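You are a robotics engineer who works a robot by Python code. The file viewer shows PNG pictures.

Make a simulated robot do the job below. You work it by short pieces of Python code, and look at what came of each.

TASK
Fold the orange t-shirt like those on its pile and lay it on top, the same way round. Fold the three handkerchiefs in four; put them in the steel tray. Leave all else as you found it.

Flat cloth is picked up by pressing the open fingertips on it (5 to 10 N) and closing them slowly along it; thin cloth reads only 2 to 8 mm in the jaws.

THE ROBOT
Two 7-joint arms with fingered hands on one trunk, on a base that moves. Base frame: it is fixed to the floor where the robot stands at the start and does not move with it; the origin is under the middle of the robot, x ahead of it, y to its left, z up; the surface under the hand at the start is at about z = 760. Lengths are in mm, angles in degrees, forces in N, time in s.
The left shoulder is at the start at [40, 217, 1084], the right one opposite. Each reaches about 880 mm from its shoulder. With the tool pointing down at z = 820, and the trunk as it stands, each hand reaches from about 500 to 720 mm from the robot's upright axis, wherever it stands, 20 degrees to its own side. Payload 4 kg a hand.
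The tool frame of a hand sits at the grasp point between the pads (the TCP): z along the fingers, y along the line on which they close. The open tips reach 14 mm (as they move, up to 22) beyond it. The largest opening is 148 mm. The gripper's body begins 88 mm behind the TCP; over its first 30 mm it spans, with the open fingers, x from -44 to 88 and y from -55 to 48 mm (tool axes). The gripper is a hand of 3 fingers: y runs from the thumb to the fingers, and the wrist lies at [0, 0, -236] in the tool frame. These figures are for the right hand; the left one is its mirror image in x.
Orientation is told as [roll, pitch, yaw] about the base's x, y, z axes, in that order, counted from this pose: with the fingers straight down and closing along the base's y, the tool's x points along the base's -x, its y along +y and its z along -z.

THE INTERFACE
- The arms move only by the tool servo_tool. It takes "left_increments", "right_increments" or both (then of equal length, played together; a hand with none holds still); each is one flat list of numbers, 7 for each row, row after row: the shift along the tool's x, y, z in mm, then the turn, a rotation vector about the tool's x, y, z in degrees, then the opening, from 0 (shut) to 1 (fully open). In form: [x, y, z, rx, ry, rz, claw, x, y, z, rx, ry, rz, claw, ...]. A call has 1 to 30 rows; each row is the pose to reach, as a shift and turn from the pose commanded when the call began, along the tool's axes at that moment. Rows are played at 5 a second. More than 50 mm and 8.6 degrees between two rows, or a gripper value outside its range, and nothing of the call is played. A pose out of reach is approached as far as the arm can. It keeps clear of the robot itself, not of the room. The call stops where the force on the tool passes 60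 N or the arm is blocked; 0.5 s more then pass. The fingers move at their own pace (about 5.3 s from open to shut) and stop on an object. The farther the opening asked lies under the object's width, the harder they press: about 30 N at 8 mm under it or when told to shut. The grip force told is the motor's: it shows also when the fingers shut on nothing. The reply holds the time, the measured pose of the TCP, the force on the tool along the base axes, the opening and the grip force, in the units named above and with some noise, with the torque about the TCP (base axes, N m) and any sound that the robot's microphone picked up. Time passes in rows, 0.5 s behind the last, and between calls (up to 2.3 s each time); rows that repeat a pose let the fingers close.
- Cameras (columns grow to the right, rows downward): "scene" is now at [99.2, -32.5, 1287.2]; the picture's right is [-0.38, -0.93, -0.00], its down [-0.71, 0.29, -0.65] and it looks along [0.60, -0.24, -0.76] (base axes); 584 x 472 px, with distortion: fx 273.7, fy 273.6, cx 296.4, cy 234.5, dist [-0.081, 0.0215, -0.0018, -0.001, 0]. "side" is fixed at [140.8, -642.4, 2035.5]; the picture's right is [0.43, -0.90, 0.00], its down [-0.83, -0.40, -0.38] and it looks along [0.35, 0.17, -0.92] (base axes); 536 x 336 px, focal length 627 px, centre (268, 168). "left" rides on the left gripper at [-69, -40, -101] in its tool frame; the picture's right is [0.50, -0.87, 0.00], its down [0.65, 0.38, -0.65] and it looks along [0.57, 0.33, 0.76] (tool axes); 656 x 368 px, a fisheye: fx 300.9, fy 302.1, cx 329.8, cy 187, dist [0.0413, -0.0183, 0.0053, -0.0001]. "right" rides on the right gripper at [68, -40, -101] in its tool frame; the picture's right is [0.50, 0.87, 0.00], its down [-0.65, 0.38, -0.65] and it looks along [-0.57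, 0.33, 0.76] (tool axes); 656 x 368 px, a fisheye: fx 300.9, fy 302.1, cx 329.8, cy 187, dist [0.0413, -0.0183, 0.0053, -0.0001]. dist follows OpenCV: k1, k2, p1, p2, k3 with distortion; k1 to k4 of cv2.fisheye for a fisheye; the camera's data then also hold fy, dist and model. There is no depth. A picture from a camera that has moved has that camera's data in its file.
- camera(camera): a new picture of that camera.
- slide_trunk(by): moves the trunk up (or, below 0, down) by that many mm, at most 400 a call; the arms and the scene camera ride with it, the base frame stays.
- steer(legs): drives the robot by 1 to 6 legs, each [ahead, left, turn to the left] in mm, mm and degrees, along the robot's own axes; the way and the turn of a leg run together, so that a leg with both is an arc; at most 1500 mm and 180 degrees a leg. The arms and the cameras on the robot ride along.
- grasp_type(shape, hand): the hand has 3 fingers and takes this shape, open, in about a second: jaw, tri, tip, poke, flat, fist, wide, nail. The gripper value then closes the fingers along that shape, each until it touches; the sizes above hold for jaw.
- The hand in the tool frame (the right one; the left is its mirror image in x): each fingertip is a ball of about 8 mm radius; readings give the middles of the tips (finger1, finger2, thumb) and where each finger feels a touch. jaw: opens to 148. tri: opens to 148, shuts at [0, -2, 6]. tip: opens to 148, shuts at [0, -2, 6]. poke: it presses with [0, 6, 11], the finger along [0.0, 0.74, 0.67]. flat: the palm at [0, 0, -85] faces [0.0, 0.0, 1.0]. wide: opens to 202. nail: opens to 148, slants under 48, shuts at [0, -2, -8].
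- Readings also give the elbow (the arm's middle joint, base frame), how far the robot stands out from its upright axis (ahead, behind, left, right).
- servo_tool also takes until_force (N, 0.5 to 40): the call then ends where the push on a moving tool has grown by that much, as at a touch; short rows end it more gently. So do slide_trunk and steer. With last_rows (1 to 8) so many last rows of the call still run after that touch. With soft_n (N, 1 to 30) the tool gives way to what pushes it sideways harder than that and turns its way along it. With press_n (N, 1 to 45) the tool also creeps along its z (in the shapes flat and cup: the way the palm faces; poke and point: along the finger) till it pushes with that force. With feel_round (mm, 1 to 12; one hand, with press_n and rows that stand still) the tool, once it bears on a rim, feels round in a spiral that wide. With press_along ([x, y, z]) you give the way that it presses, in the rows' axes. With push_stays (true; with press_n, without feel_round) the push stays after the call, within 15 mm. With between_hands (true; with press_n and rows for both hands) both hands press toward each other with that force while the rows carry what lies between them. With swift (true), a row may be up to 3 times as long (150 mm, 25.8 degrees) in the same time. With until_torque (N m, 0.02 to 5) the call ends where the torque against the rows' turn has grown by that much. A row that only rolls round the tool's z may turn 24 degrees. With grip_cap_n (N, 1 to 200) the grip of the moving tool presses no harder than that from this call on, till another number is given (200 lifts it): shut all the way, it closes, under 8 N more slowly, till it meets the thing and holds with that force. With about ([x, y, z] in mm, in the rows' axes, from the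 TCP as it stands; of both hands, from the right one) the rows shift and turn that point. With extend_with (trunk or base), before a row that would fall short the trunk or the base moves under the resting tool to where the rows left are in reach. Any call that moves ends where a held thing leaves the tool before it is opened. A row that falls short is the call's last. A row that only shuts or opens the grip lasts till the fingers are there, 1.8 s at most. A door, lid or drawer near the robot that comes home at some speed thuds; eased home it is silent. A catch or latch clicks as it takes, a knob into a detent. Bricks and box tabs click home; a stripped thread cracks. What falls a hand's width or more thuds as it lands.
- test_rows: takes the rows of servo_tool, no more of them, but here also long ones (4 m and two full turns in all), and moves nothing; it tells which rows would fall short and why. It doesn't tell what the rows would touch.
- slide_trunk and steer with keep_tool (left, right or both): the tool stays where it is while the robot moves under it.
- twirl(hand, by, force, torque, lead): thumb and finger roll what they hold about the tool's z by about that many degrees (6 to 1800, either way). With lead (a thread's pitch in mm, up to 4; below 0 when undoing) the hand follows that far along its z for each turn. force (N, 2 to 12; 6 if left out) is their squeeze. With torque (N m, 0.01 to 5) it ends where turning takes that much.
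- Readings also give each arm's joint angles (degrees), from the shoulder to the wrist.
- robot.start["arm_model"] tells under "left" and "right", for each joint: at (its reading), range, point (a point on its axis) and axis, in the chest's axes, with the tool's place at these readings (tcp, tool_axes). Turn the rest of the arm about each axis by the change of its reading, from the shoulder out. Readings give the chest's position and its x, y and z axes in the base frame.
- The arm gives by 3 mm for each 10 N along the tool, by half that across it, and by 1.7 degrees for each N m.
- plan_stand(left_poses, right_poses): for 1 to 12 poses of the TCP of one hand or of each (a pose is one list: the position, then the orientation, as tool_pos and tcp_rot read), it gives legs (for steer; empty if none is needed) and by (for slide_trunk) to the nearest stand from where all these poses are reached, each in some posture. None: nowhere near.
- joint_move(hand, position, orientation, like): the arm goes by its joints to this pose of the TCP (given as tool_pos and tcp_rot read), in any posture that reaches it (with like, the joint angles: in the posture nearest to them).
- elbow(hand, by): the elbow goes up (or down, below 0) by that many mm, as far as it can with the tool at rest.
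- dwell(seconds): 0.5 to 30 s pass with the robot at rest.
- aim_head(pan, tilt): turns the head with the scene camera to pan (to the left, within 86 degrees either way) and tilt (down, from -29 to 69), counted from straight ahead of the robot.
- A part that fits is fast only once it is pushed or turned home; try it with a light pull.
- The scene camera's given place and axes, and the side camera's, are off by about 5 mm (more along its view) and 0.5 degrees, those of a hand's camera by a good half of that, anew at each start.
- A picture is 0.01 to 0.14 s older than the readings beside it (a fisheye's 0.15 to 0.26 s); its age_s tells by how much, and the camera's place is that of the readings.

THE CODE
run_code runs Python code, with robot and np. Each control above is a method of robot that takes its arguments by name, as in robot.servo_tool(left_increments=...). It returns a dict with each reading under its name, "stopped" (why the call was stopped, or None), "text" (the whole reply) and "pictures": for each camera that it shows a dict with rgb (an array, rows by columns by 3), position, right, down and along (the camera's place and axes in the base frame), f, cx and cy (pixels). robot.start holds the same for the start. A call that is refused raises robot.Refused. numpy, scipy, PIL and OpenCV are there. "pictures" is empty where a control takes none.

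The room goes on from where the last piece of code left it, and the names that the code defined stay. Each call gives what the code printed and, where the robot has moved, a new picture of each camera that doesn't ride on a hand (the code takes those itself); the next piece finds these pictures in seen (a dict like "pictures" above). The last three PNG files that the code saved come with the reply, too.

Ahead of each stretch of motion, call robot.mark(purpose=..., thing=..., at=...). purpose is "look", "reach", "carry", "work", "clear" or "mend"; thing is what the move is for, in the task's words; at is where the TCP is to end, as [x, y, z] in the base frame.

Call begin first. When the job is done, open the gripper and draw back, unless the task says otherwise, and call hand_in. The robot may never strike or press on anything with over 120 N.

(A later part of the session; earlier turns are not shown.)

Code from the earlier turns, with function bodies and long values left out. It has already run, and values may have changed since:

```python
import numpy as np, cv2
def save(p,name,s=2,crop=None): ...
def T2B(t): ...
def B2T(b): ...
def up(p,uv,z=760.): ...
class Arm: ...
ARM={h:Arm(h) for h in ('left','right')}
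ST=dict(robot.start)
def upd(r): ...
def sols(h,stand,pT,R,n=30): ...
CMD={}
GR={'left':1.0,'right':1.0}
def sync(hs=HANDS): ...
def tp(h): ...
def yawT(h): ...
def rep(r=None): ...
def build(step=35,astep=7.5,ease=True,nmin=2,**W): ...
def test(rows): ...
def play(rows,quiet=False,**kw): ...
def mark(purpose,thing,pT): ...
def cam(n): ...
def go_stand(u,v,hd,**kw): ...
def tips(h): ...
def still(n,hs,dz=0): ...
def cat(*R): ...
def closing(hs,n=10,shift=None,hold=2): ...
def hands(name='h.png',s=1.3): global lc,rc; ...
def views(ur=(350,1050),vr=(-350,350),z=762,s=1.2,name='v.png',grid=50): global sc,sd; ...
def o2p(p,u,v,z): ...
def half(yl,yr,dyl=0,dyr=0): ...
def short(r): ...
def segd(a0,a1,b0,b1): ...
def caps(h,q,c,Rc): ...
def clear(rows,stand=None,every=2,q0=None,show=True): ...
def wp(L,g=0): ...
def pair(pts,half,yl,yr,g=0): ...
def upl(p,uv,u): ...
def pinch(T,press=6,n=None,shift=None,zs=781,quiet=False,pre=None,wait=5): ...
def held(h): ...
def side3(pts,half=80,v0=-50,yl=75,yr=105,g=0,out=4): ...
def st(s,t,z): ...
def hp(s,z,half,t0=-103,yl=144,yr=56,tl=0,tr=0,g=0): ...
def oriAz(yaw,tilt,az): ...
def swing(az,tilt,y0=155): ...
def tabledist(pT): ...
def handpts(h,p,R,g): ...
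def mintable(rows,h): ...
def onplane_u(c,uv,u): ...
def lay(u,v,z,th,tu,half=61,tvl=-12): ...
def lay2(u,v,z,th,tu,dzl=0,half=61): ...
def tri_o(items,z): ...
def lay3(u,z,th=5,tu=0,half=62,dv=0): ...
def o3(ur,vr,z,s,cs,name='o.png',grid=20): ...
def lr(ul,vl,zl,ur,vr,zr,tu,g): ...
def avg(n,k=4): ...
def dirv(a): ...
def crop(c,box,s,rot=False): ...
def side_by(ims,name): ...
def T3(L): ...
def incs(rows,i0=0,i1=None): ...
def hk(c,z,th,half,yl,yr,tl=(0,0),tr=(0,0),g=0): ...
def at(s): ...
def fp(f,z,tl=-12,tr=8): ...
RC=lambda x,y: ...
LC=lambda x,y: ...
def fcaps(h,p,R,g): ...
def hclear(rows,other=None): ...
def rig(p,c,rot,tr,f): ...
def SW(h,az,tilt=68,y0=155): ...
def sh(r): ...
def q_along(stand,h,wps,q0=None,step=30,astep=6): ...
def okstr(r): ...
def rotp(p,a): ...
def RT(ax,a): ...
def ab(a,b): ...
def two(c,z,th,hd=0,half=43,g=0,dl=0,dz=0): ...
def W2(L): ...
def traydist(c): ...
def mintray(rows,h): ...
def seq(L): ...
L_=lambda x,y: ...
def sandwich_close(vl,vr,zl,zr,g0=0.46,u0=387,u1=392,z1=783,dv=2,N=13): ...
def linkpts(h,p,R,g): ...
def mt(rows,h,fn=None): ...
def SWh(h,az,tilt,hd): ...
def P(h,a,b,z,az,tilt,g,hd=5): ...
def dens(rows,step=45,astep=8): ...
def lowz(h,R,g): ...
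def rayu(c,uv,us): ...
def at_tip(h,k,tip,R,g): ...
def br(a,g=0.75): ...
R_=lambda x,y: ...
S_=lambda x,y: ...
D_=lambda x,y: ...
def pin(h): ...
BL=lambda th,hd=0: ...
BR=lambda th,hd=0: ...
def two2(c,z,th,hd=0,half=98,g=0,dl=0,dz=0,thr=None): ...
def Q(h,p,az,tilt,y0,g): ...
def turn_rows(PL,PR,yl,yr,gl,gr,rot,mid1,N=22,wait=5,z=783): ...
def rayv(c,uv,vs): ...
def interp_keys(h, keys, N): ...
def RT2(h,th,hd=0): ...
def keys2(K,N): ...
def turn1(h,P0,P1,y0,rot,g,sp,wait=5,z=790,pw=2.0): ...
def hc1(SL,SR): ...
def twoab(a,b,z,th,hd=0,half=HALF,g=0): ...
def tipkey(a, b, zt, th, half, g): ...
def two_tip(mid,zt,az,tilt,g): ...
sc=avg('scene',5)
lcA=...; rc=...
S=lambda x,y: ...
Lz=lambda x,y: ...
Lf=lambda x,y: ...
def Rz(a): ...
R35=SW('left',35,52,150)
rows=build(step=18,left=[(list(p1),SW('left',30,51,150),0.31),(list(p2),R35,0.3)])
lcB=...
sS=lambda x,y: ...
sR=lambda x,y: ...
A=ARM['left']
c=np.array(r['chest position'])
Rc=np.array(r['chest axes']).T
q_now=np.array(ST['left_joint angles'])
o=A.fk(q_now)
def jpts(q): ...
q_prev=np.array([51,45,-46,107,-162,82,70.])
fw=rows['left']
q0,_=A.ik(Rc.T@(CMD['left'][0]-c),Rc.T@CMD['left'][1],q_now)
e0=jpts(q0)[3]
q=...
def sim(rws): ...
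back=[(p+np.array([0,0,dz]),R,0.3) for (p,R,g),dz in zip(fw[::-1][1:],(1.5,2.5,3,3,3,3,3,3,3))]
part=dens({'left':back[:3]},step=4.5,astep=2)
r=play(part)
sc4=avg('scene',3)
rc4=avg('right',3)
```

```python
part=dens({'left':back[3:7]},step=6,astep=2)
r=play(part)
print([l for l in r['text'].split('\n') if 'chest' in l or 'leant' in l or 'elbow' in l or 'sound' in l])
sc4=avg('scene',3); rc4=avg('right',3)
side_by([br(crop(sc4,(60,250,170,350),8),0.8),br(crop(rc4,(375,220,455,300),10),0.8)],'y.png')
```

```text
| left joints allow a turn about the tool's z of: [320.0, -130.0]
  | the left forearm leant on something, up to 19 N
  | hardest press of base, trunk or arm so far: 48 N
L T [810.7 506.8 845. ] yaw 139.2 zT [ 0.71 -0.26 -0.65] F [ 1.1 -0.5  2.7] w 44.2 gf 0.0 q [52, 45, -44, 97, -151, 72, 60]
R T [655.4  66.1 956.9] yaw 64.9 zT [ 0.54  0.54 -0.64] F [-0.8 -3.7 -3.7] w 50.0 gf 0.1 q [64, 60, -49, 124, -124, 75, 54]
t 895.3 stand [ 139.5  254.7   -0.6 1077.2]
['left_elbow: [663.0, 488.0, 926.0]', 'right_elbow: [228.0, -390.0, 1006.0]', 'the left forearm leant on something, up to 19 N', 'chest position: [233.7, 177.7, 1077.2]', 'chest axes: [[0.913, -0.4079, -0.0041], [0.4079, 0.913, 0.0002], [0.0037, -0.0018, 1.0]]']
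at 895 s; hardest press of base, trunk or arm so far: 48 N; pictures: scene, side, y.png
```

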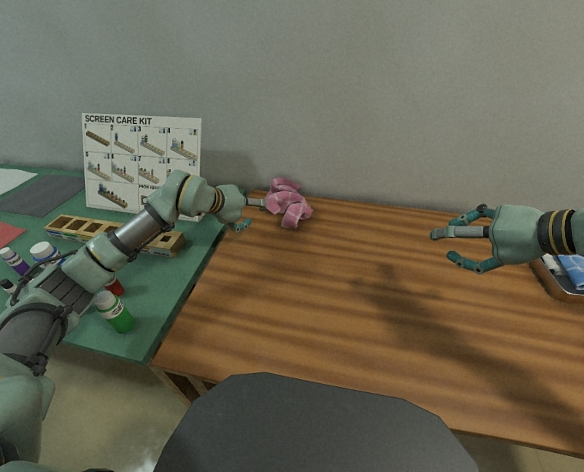

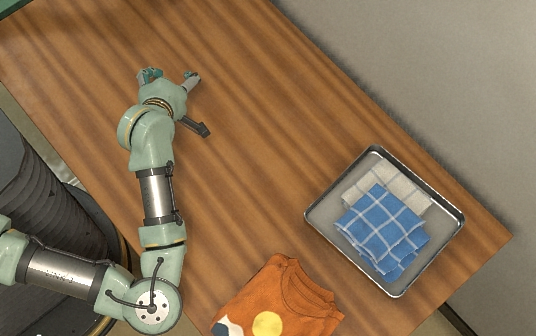

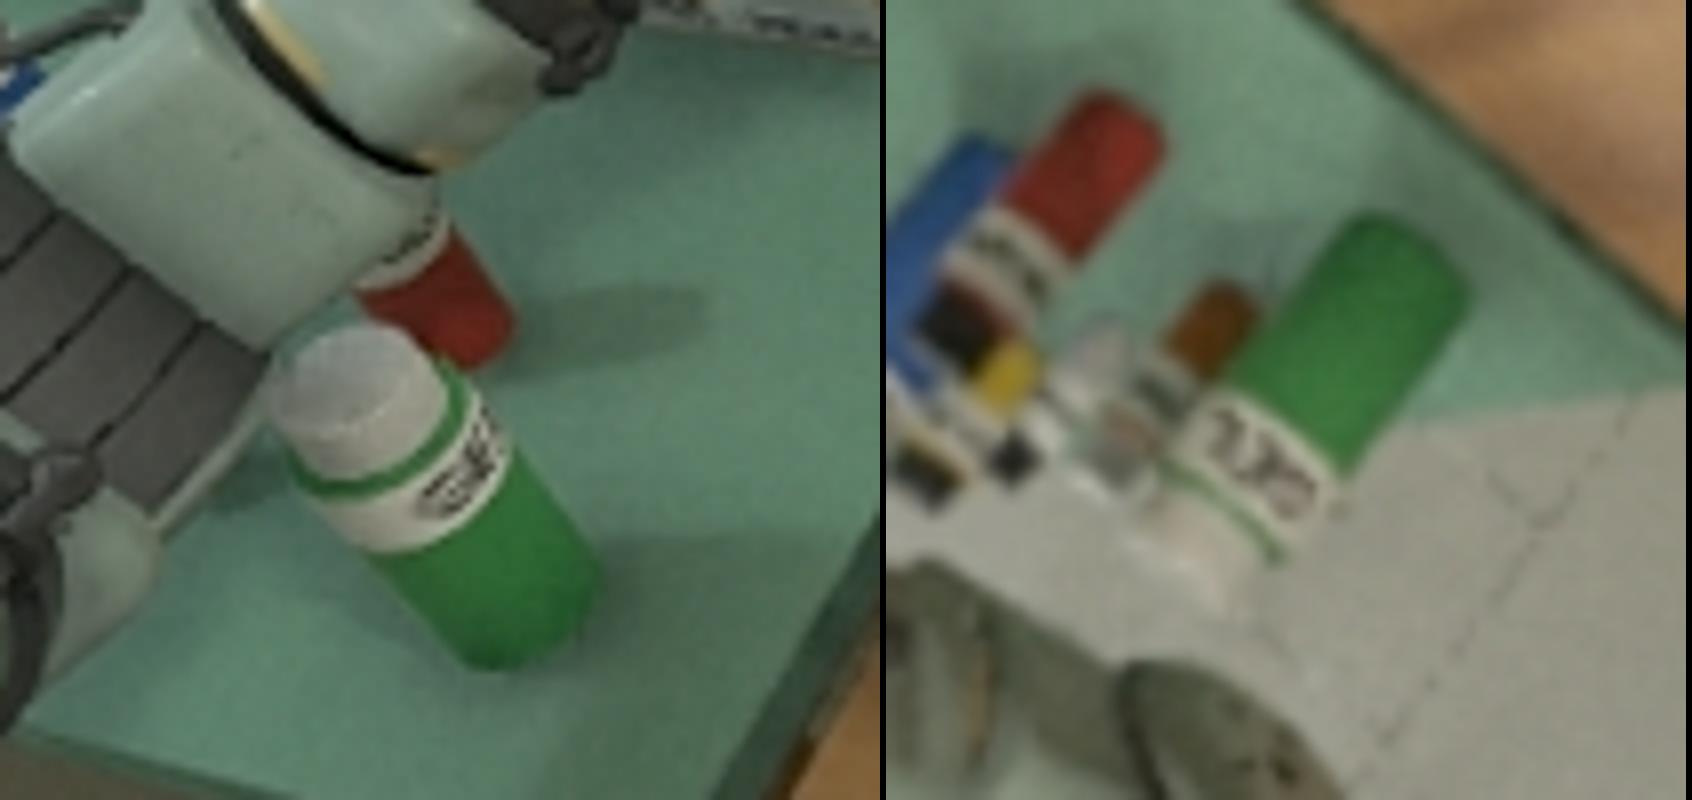

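```python
mark('mend','green bottle on the neighbouring table',list(tp('left')))
r=robot.elbow(hand='left',by=130); upd(r) if 'upd' in globals() else None
print([l for l in r['text'].split('\n') if 'leant' in l or 'elbow' in l or 'sound' in l or 'joint ang' in l or 'stopped' in l])
sync(); GR['left']=0.3; GR['right']=0.33; rep()
print('elbow T',B2T(np.array(r['left_elbow'])))
sc4=avg('scene',4); rc4=avg('right',4)
side_by([br(crop(sc,(0,220,200,380),4.5)),br(crop(sc4,(0,220,200,380),4.5))],'y.png')
side_by([br(crop(rc,(320,170,480,330),5.5)),br(crop(rc4,(320,170,480,330),5.5))],'z.png')
```

```text
['left_joint angles: [84.0, 52.5, -95.4, 97.1, -138.5, 44.6, 91.7]', 'left_elbow: [688.0, 510.0, 1052.0]', 'right_joint angles: [63.4, 59.9, -48.7, 124.3, -123.9, 74.4, 54.2]', 'right_elbow: [227.0, -390.0, 1007.0]']
L T [810.8 506.3 845.3] yaw 139.2 zT [ 0.71 -0.26 -0.65] F [ 0.7 -0.4  1.7] w 44.2 gf 0.1 q [84, 52, -95, 97, -138, 45, 92]
R T [655.5  66.3 956.9] yaw 64.9 zT [ 0.54  0.54 -0.64] F [-0.8 -3.6 -3.8] w 50.0 gf 0.0 q [63, 60, -49, 124, -124, 74, 54]
t 897.1 stand [ 139.5  254.7   -0.6 1079.4]
elbow T [ 426.27955133  742.78512648 1052.        ]
at 897 s; hardest press of base, trunk or arm so far: 48 N; pictures: scene, side, y.png, z.png
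```

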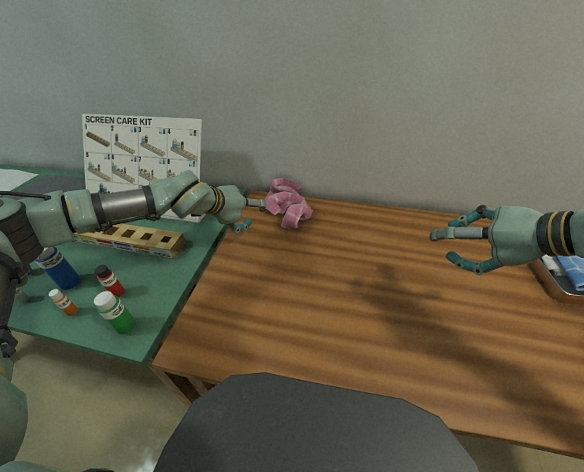

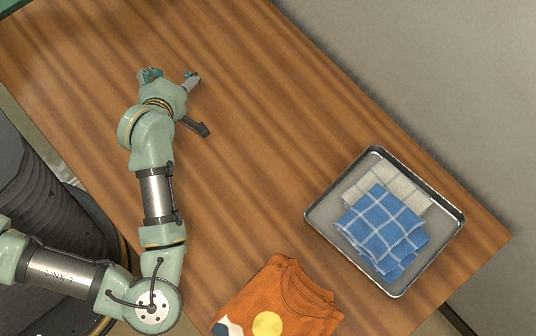

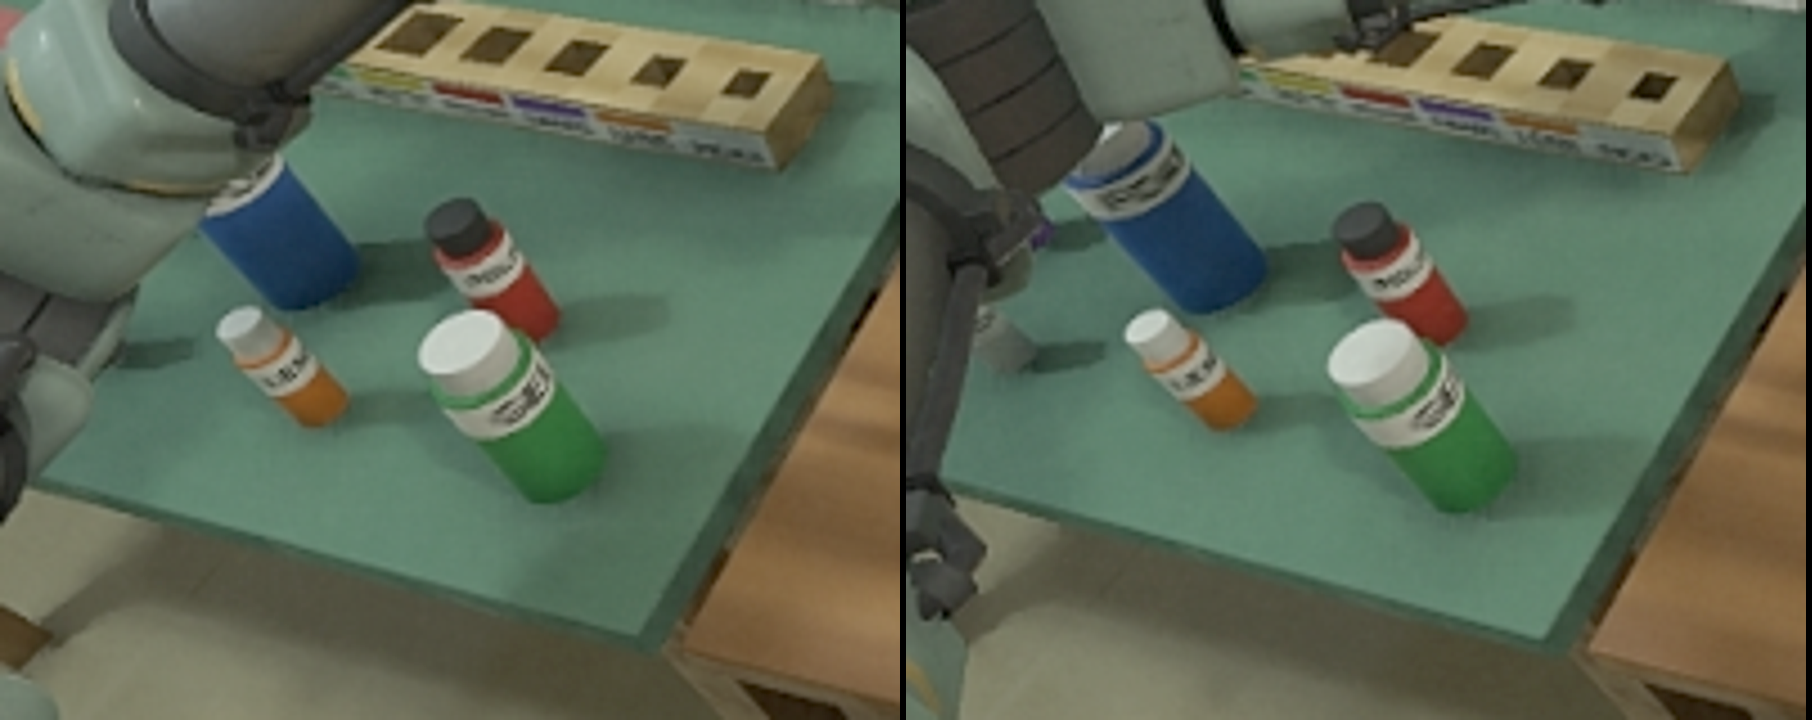

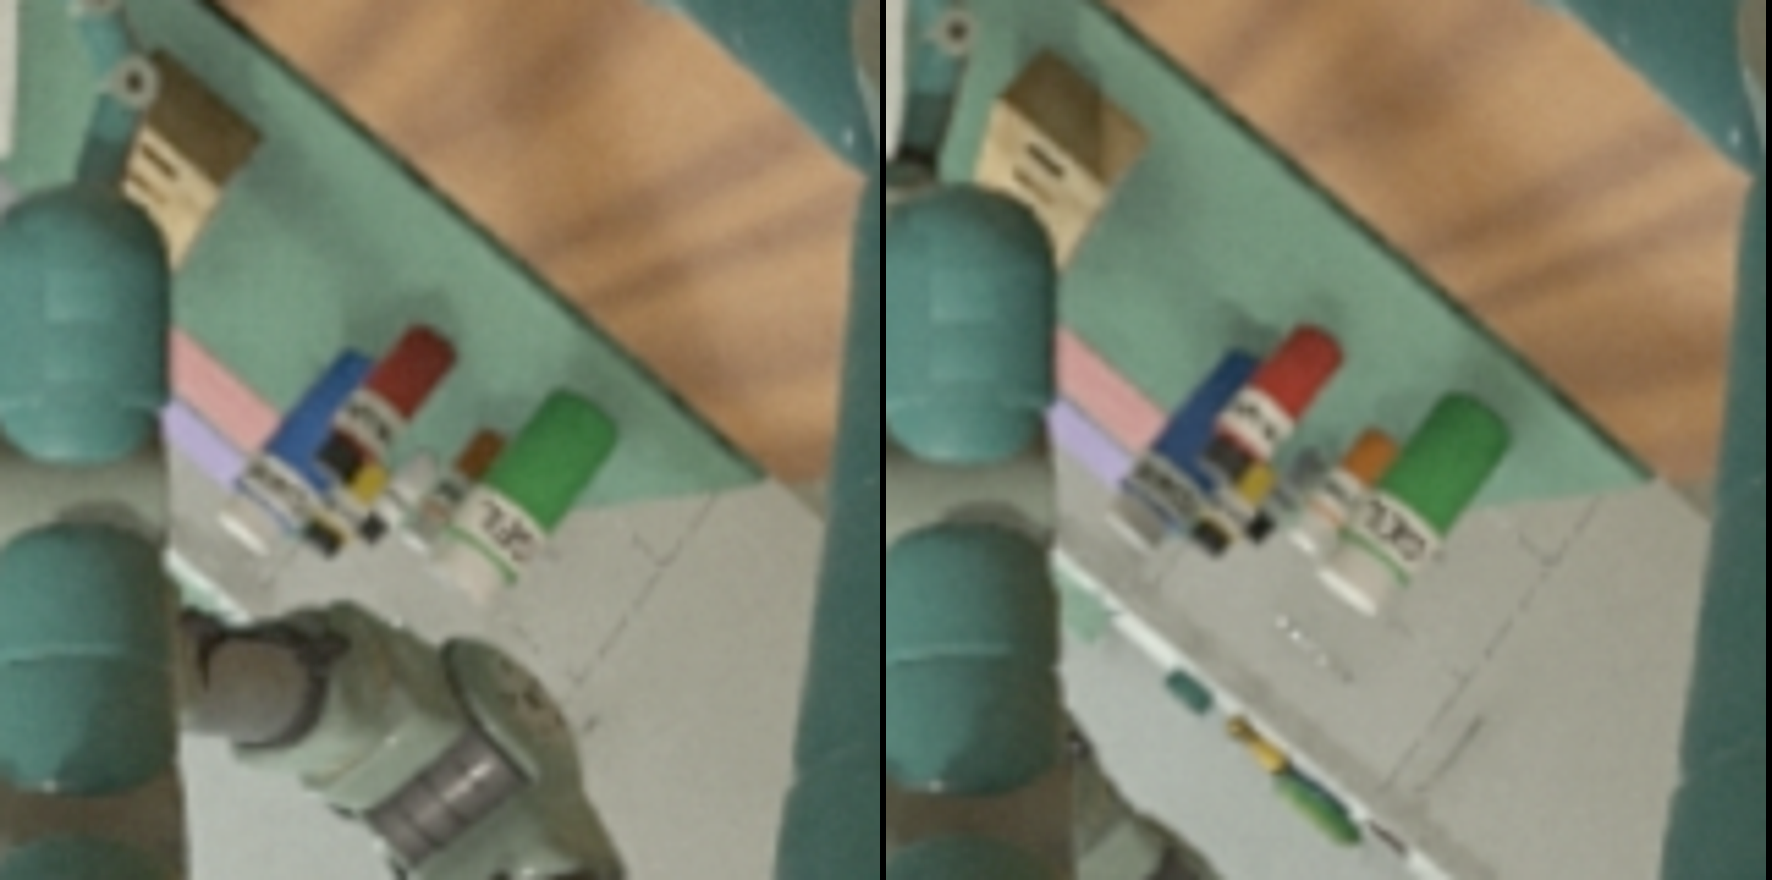

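```python
print('C2',T3([(lcA,Lz(682,325)),(lcB,Lf(702,358)),(sc,S(465,507))]))
print('edge stripe',T3([(lcA,Lz(935,165)),(lcB,Lf(843,228))]))
print('under roll',[np.round(up(lcB,Lf(760,280),z)[0]).tolist() for z in (762,770,778)], [np.round(up(lcA,Lz(680,420),z)[0]).tolist() for z in (762,770,778)])
def armpath(rows,h='left',every=2):
    A=ARM[h]; c=np.array(ST['chest position']); Rc=np.array(ST['chest axes']).T; q=np.array(ST[h+'_joint angles'],float); out=[]
    for i,(p,R,g) in enumerate(rows[h]):
        q,e=A.ik(Rc.T@(p-c),Rc.T@R,q); J=np.array([B2T(c+Rc@x) for x in A.fk(q)[2]])
        if i%every==0 or i==len(rows[h])-1: out.append((J[3].round(0).astype(int).tolist(),J[5].round(0).astype(int).tolist(),round(e,1)))
    print('elbow/wrist',out); print(q.round(0))
p1=at_tip('left','t1',(850,525,792),SW('left',30,51,150),0.31); p2=at_tip('left','t1',(878,519,770.5),R35,0.3); p3=at_tip('left','t1',(900,498,769.8),R35,0.3);  p4=at_tip('left','t1',(914,484,769.8),R35,0.3)
rows=build(step=14,left=[(list(p1),SW('left',30,51,150),0.31),(list(p2),R35,0.3),(list(p3),R35,0.3),(list(p4),R35,0.3)])
print(mt(rows,'left',tabledist)); armpath(rows); test(rows)
```

```text
C2 (array([895., 474., 771.]), [2.6, 3.2, 2.8])
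edge stripe (array([928., 508., 781.]), [0.5, 0.5])
under roll [[926.0, 470.0, 762.0], [917.0, 487.0, 770.0], [908.0, 503.0, 778.0]] [[922.0, 440.0, 762.0], [908.0, 449.0, 770.0], [894.0, 457.0, 778.0]]
t1:49 t1:45 t1:40 t1:34 t1:27 t1:20 t1:10 t1:3 t1:2 t1:2 t1:2 t1:2 t1:2
elbow/wrist [([431, 740, 1049], [648, 572, 997], np.float64(0.0)), ([439, 732, 1047], [671, 590, 987], np.float64(0.1)), ([451, 718, 1041], [698, 606, 972], np.float64(0.2)), ([464, 698, 1019], [723, 615, 952], np.float64(0.1)), ([479, 673, 1004], [745, 612, 943], np.float64(0.0)), ([495, 645, 1001], [763, 593, 942], np.float64(0.0)), ([503, 628, 999], [773, 582, 942], np.float64(0.2))]
[ 76.  30. -86.  45. -77.  37.  13.]
test 13 rows: every row is in reach
at 897 s; hardest press of base, trunk or arm so far: 48 N; pictures: scene, side
```

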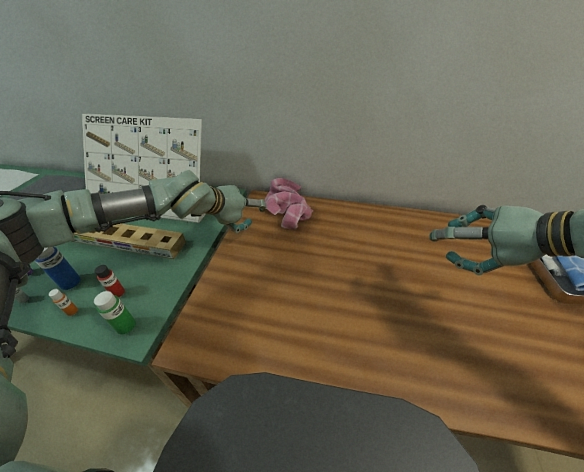

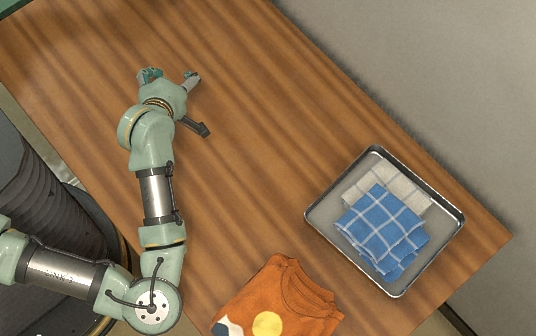

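```python
lcC=avg('left',4)
side_by([br(crop(lcB,(270,60,400,200),7),0.6),br(crop(lcC,(290,20,440,160),6.5),0.6)],'z.png')
o3((860,1000),(410,550),772,6,[lcB,lcC],'o.png',10)
```

```text
at 897 s; hardest press of base, trunk or arm so far: 48 N; pictures: z.png, o.png
```

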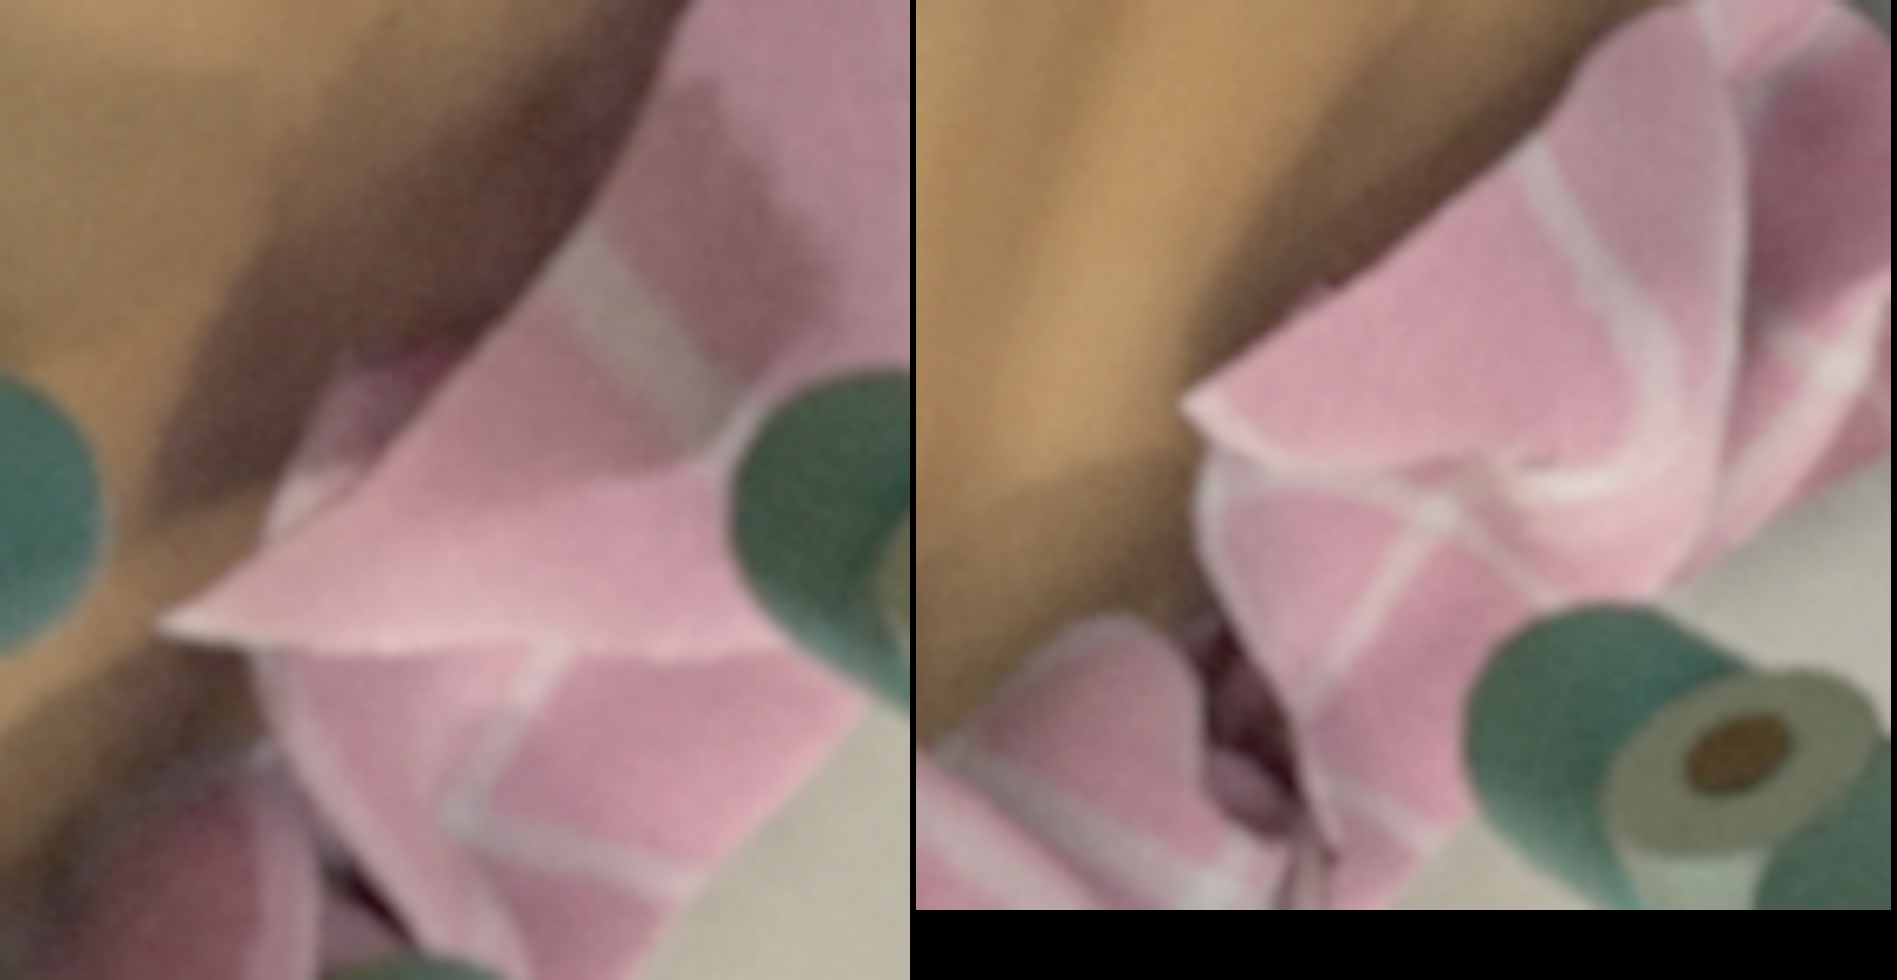

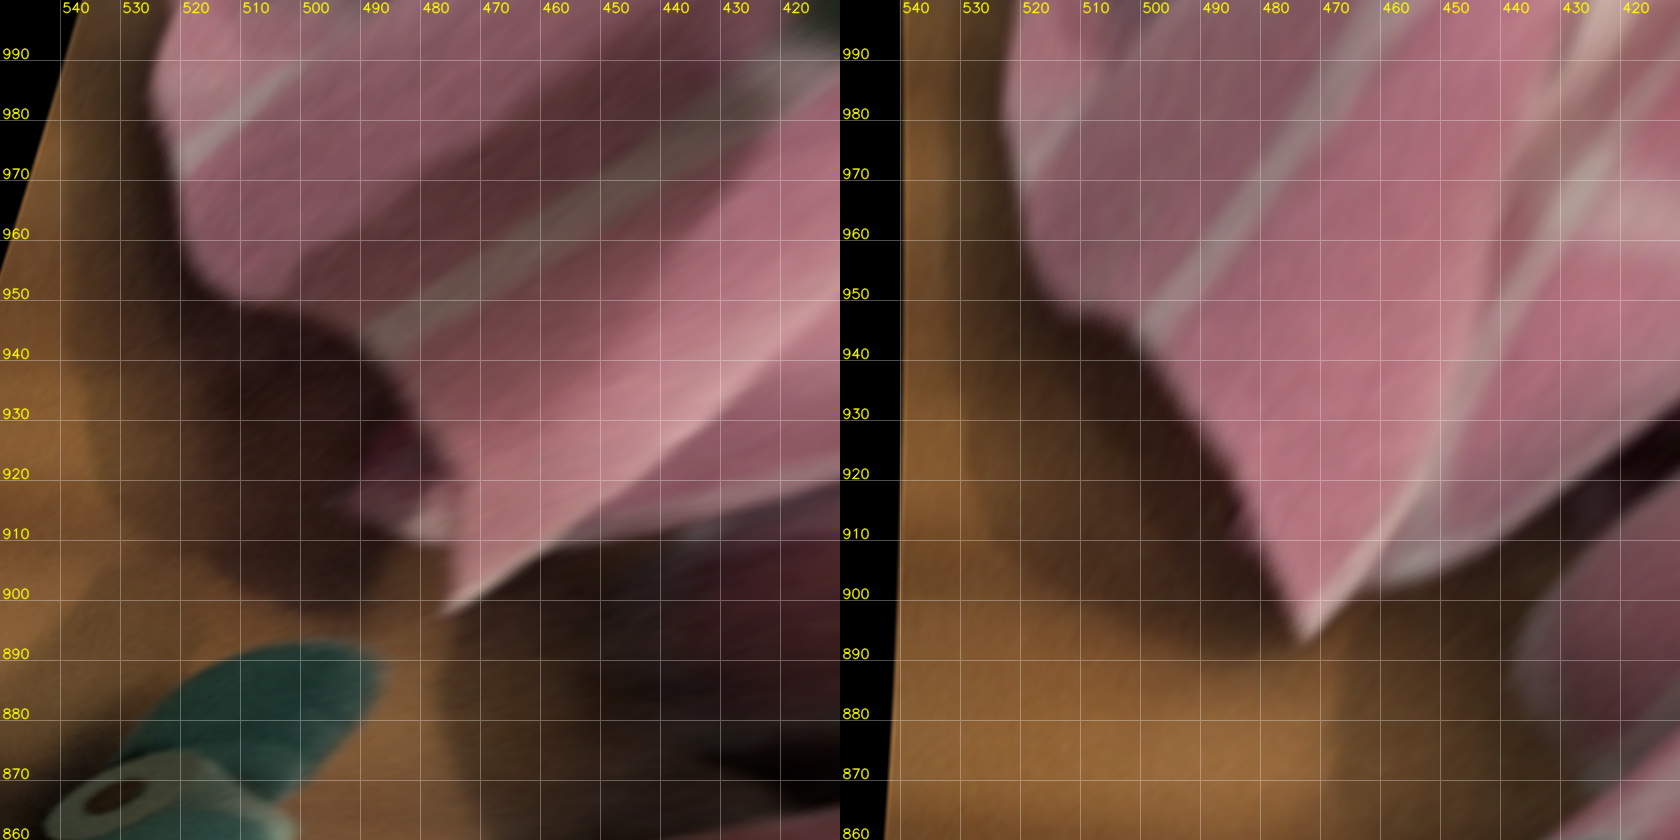

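```python
R40=SW('left',40,52,150)
p1=at_tip('left','t1',(856,528,792),SW('left',32,51,150),0.33); p2=at_tip('left','t1',(892,520,770.5),R40,0.35); p3=at_tip('left','t1',(908,503,769.6),R40,0.35);  p4=at_tip('left','t1',(918,488,769.6),R40,0.35)
rows=build(step=12,left=[(list(p1),SW('left',32,51,150),0.33),(list(p2),R40,0.35),(list(p3),R40,0.35),(list(p4),R40,0.35)])
print(mt(rows,'left',tabledist)); armpath(rows)
if test(rows):
    mark('reach','pink handkerchief',list(p4))
    r=play(rows)
    lc=avg('left',4); lcD=lc
    save(br(lc['rgb'],0.7),'h.png',2.4); print(tips('left').round(1))
```

```text
t1:49 t1:46 t1:42 t1:37 t1:32 t1:28 t1:22 t1:15 t1:8 t1:3 t1:2 t1:2 t1:2 t1:2 t1:2
elbow/wrist [([431, 741, 1049], [647, 572, 998], np.float64(0.5)), ([437, 734, 1049], [669, 589, 989], np.float64(0.1)), ([448, 723, 1045], [693, 606, 979], np.float64(0.2)), ([460, 706, 1030], [718, 619, 967], np.float64(0.1)), ([476, 680, 1008], [744, 626, 952], np.float64(0.1)), ([493, 647, 998], [767, 625, 946], np.float64(0.1)), ([507, 619, 997], [781, 607, 945], np.float64(0.1)), ([513, 604, 997], [788, 597, 945], np.float64(0.2))]
[ 75.  26. -82.  33. -71.  47.  -7.]
test 15 rows: every row is in reach
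  | left_touch: [[-48.9, 27.9, -4.9], -, -]
  | left joints allow a turn about the tool's z of: [160.0, -190.0]
  | hardest press of base, trunk or arm so far: 48 N
L T [930.7 478.3 800.9] yaw 120.3 zT [ 0.6  -0.5  -0.62] F [-0.4 -0.1  4.2] w 50.4 gf 0.2 q [76, 27, -82, 36, -72, 46, -4]
R T [655.3  65.9 956.9] yaw 64.9 zT [ 0.54  0.54 -0.64] F [-1.2 -3.3 -3.7] w 50.0 gf 0.0 q [64, 60, -49, 124, -124, 75, 54]
t 900.5 stand [ 139.5  254.7   -0.6 1077. ]
[[919.5 488.8 770.8]
 [923.5 446.6 810.5]
 [961.2 491.  809.8]]
at 901 s; hardest press of base, trunk or arm so far: 48 N; pictures: scene, side, h.png
```

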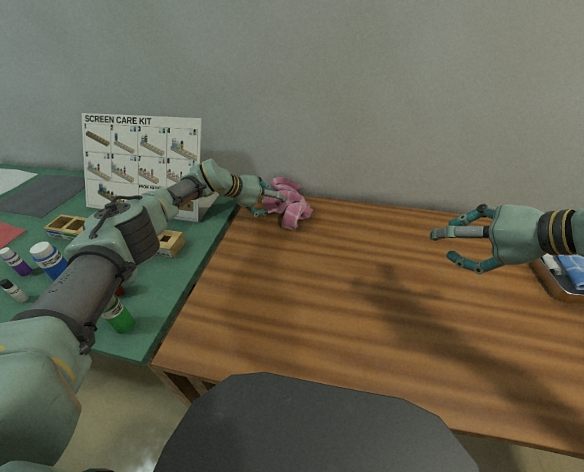

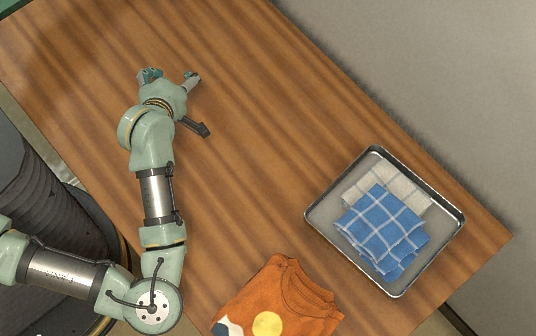

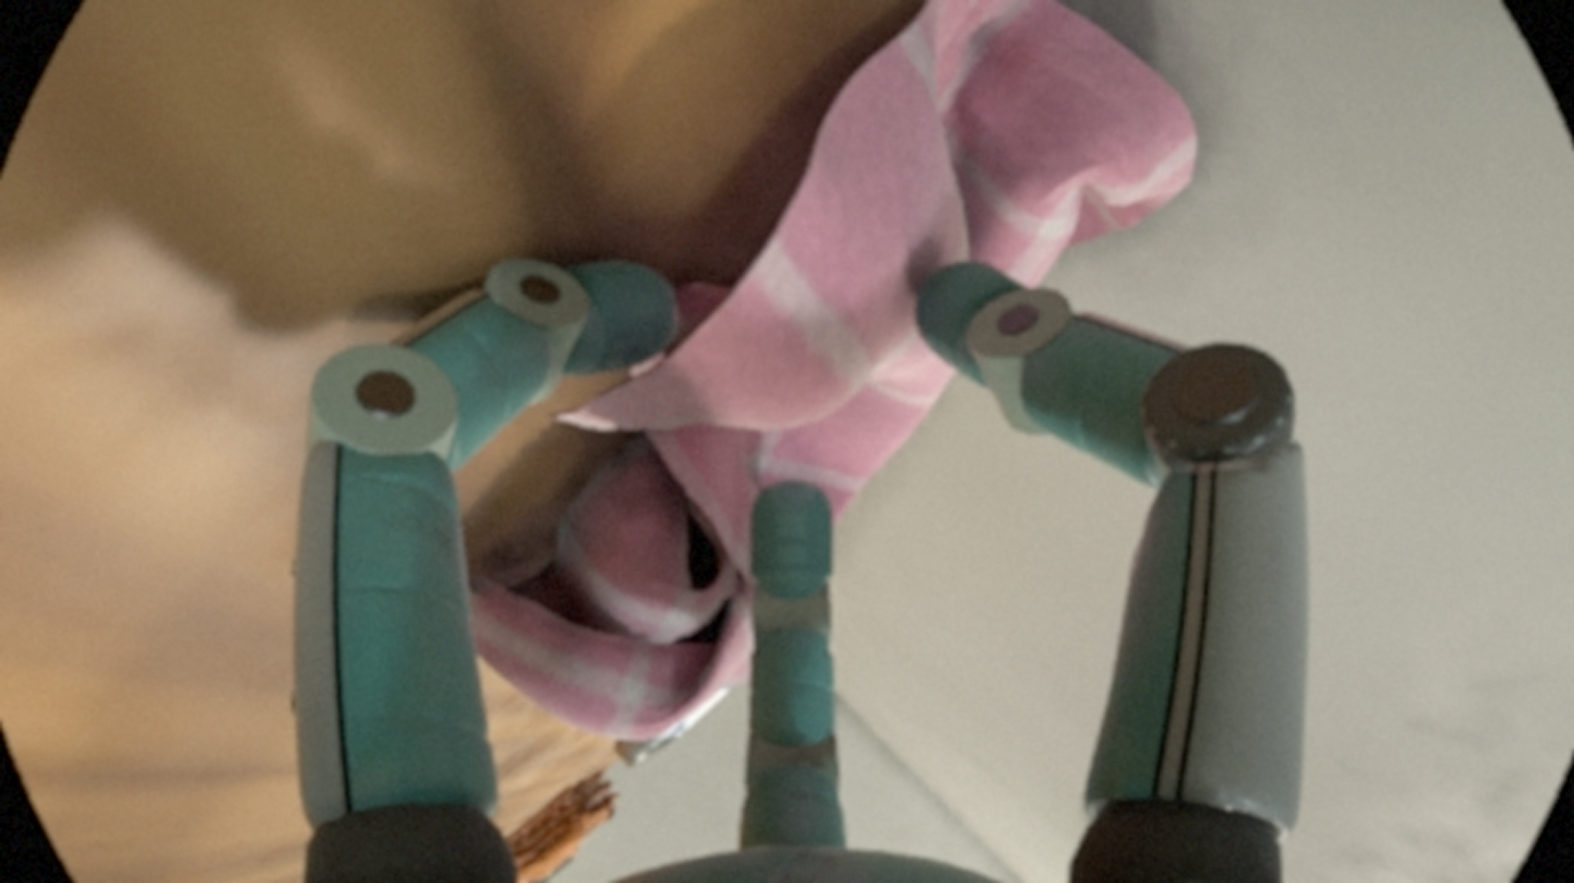

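```python
LC_=lambda x,y:(290+(x-916)/6.5-0.42,20+y/6.5-0.42); LB_=lambda x,y:(270+x/7-0.43,60+y/7-0.43)
for nm,a,b,d in (('C2',(1181,405),(157,627),(555,417)),('stripe',(1532,152),(575,255),(765,255)),('stripe2',(1712,5),None,(910,35))):
    print(nm,'C+D',T3([(lcC,LC_(*a)),(lcD,Lf(*d))]),end=' ')
    if b: print('C+B',T3([(lcC,LC_(*a)),(lcB,LB_(*b))]),'B+D',T3([(lcB,LB_(*b)),(lcD,Lf(*d))]))
print()
for p in ((555,417),(620,385),(665,360),(720,305),(765,255),(680,425),(780,428),(860,385)): print(p,[np.round(up(lcD,Lf(*p),z)[0]).tolist() for z in (768,774,780,786,792)])
sc2=avg('scene',4)
side_by([br(crop(lcD,(200,70,400,220),5),0.6),br(crop(sc2,(240,165,330,240),10),0.7)],'z.png')
```

```text
C2 C+D (array([899., 467., 768.]), [0.2, 0.2]) C+B (array([901., 466., 767.]), [0.5, 0.5]) B+D (array([898., 473., 771.]), [0.2, 0.2])
stripe C+D (array([938., 502., 781.]), [4.4, 4.4]) C+B (array([929., 507., 782.]), [0.3, 0.3]) B+D (array([953., 471., 768.]), [2.4, 2.4])
stripe2 C+D (array([986., 513., 769.]), [2.5, 2.5]) 
(555, 417) [[899.0, 468.0, 768.0], [898.0, 480.0, 774.0], [898.0, 492.0, 780.0], [898.0, 503.0, 786.0], [897.0, 515.0, 792.0]]
(620, 385) [[914.0, 460.0, 768.0], [912.0, 473.0, 774.0], [910.0, 485.0, 780.0], [909.0, 498.0, 786.0], [907.0, 511.0, 792.0]]
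(665, 360) [[925.0, 456.0, 768.0], [923.0, 469.0, 774.0], [920.0, 482.0, 780.0], [917.0, 495.0, 786.0], [914.0, 508.0, 792.0]]
(720, 305) [[942.0, 461.0, 768.0], [937.0, 473.0, 774.0], [933.0, 486.0, 780.0], [929.0, 498.0, 786.0], [925.0, 511.0, 792.0]]
(765, 255) [[955.0, 467.0, 768.0], [949.0, 479.0, 774.0], [944.0, 491.0, 780.0], [938.0, 503.0, 786.0], [933.0, 515.0, 792.0]]
(680, 425) [[924.0, 418.0, 768.0], [922.0, 434.0, 774.0], [919.0, 451.0, 780.0], [916.0, 467.0, 786.0], [914.0, 484.0, 792.0]]
(780, 428) [[963.0, 346.0, 768.0], [956.0, 369.0, 774.0], [950.0, 392.0, 780.0], [944.0, 415.0, 786.0], [938.0, 438.0, 792.0]]
(860, 385) [[1011.0, 313.0, 768.0], [1000.0, 339.0, 774.0], [990.0, 365.0, 780.0], [979.0, 391.0, 786.0], [968.0, 417.0, 792.0]]
at 901 s; hardest press of base, trunk or arm so far: 48 N; pictures: z.png
```

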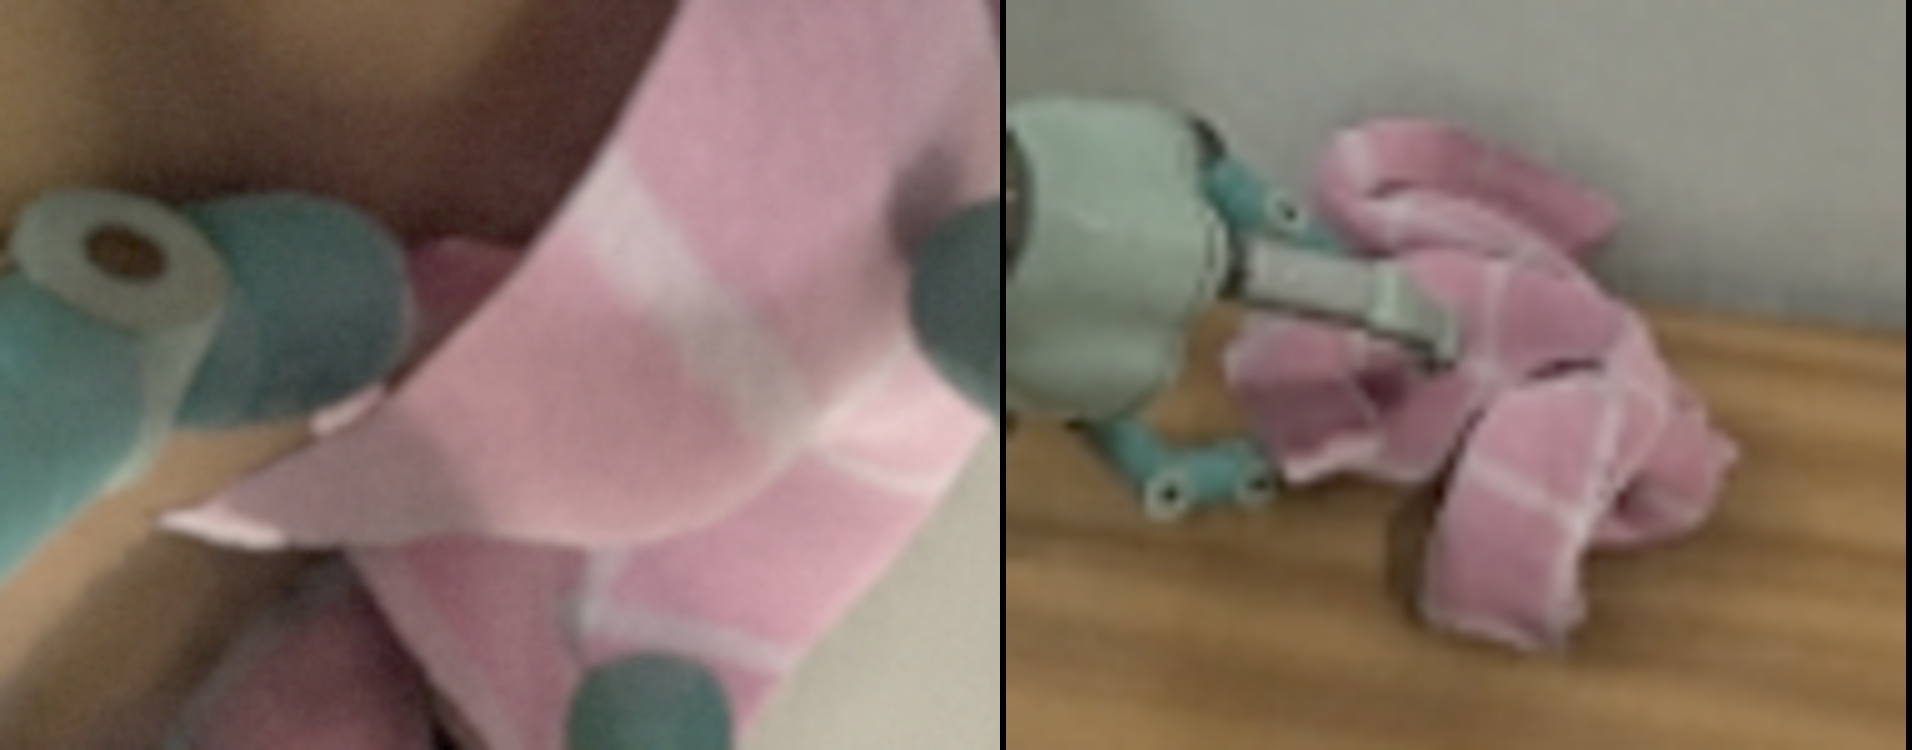

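```python
sync(); GR['left']=0.35; GR['right']=0.33
kl=[(1,at_tip('left','t1',(922,486,773),R40,0.35),R40,0.35),(3,at_tip('left','t1',(927,481,777),R40,0.31),R40,0.31),(6,at_tip('left','t1',(929,479,787),R40,0.2),R40,0.2),(12,at_tip('left','t1',(931,478,795),R40,0.0),R40,0.0)]
rows={'left':interp_keys('left',kl,15)}
armpath(rows,every=7)
if test(rows):
    r=play(rows)
    lc=avg('left',4); sc2=avg('scene',4)
    side_by([br(crop(lc,(200,20,440,260),3.6),0.6),br(crop(sc2,(240,165,330,240),10),0.7)],'z.png'); print(tips('left').round(1))
```

```text
elbow/wrist [([517, 596, 998], [792, 595, 949], np.float64(0.2)), ([517, 597, 1001], [792, 594, 953], np.float64(0.1)), ([514, 605, 999], [789, 597, 950], np.float64(0.1))]
[ 76.  26. -81.  33. -71.  48.  -6.]
test 15 rows: every row is in reach
  | left_mean force: [0.39, -1.39, 1.19]
  | right_mean force: [-2.32, -3.22, -3.68]
  | left joints allow a turn about the tool's z of: [170.0, -180.0]
  | hardest press of base, trunk or arm so far: 48 N
L T [930.  477.3 804.2] yaw 120.5 zT [ 0.6  -0.51 -0.61] F [ 0.8 -1.8  0.7] w 12.2 gf 30.0 q [76, 28, -82, 38, -72, 46, -3]
R T [655.5  66.  956.8] yaw 64.9 zT [ 0.54  0.54 -0.64] F [-0.8 -3.9 -3.8] w 50.0 gf 0.1 q [64, 60, -49, 124, -124, 75, 54]
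t 904.5 stand [ 139.5  254.7   -0.6 1077. ]
[[927.2 480.7 796.2]
 [929.  470.3 806.9]
 [938.3 480.2 805.5]]
at 905 s; hardest press of base, trunk or arm so far: 48 N; pictures: scene, side, z.png
```

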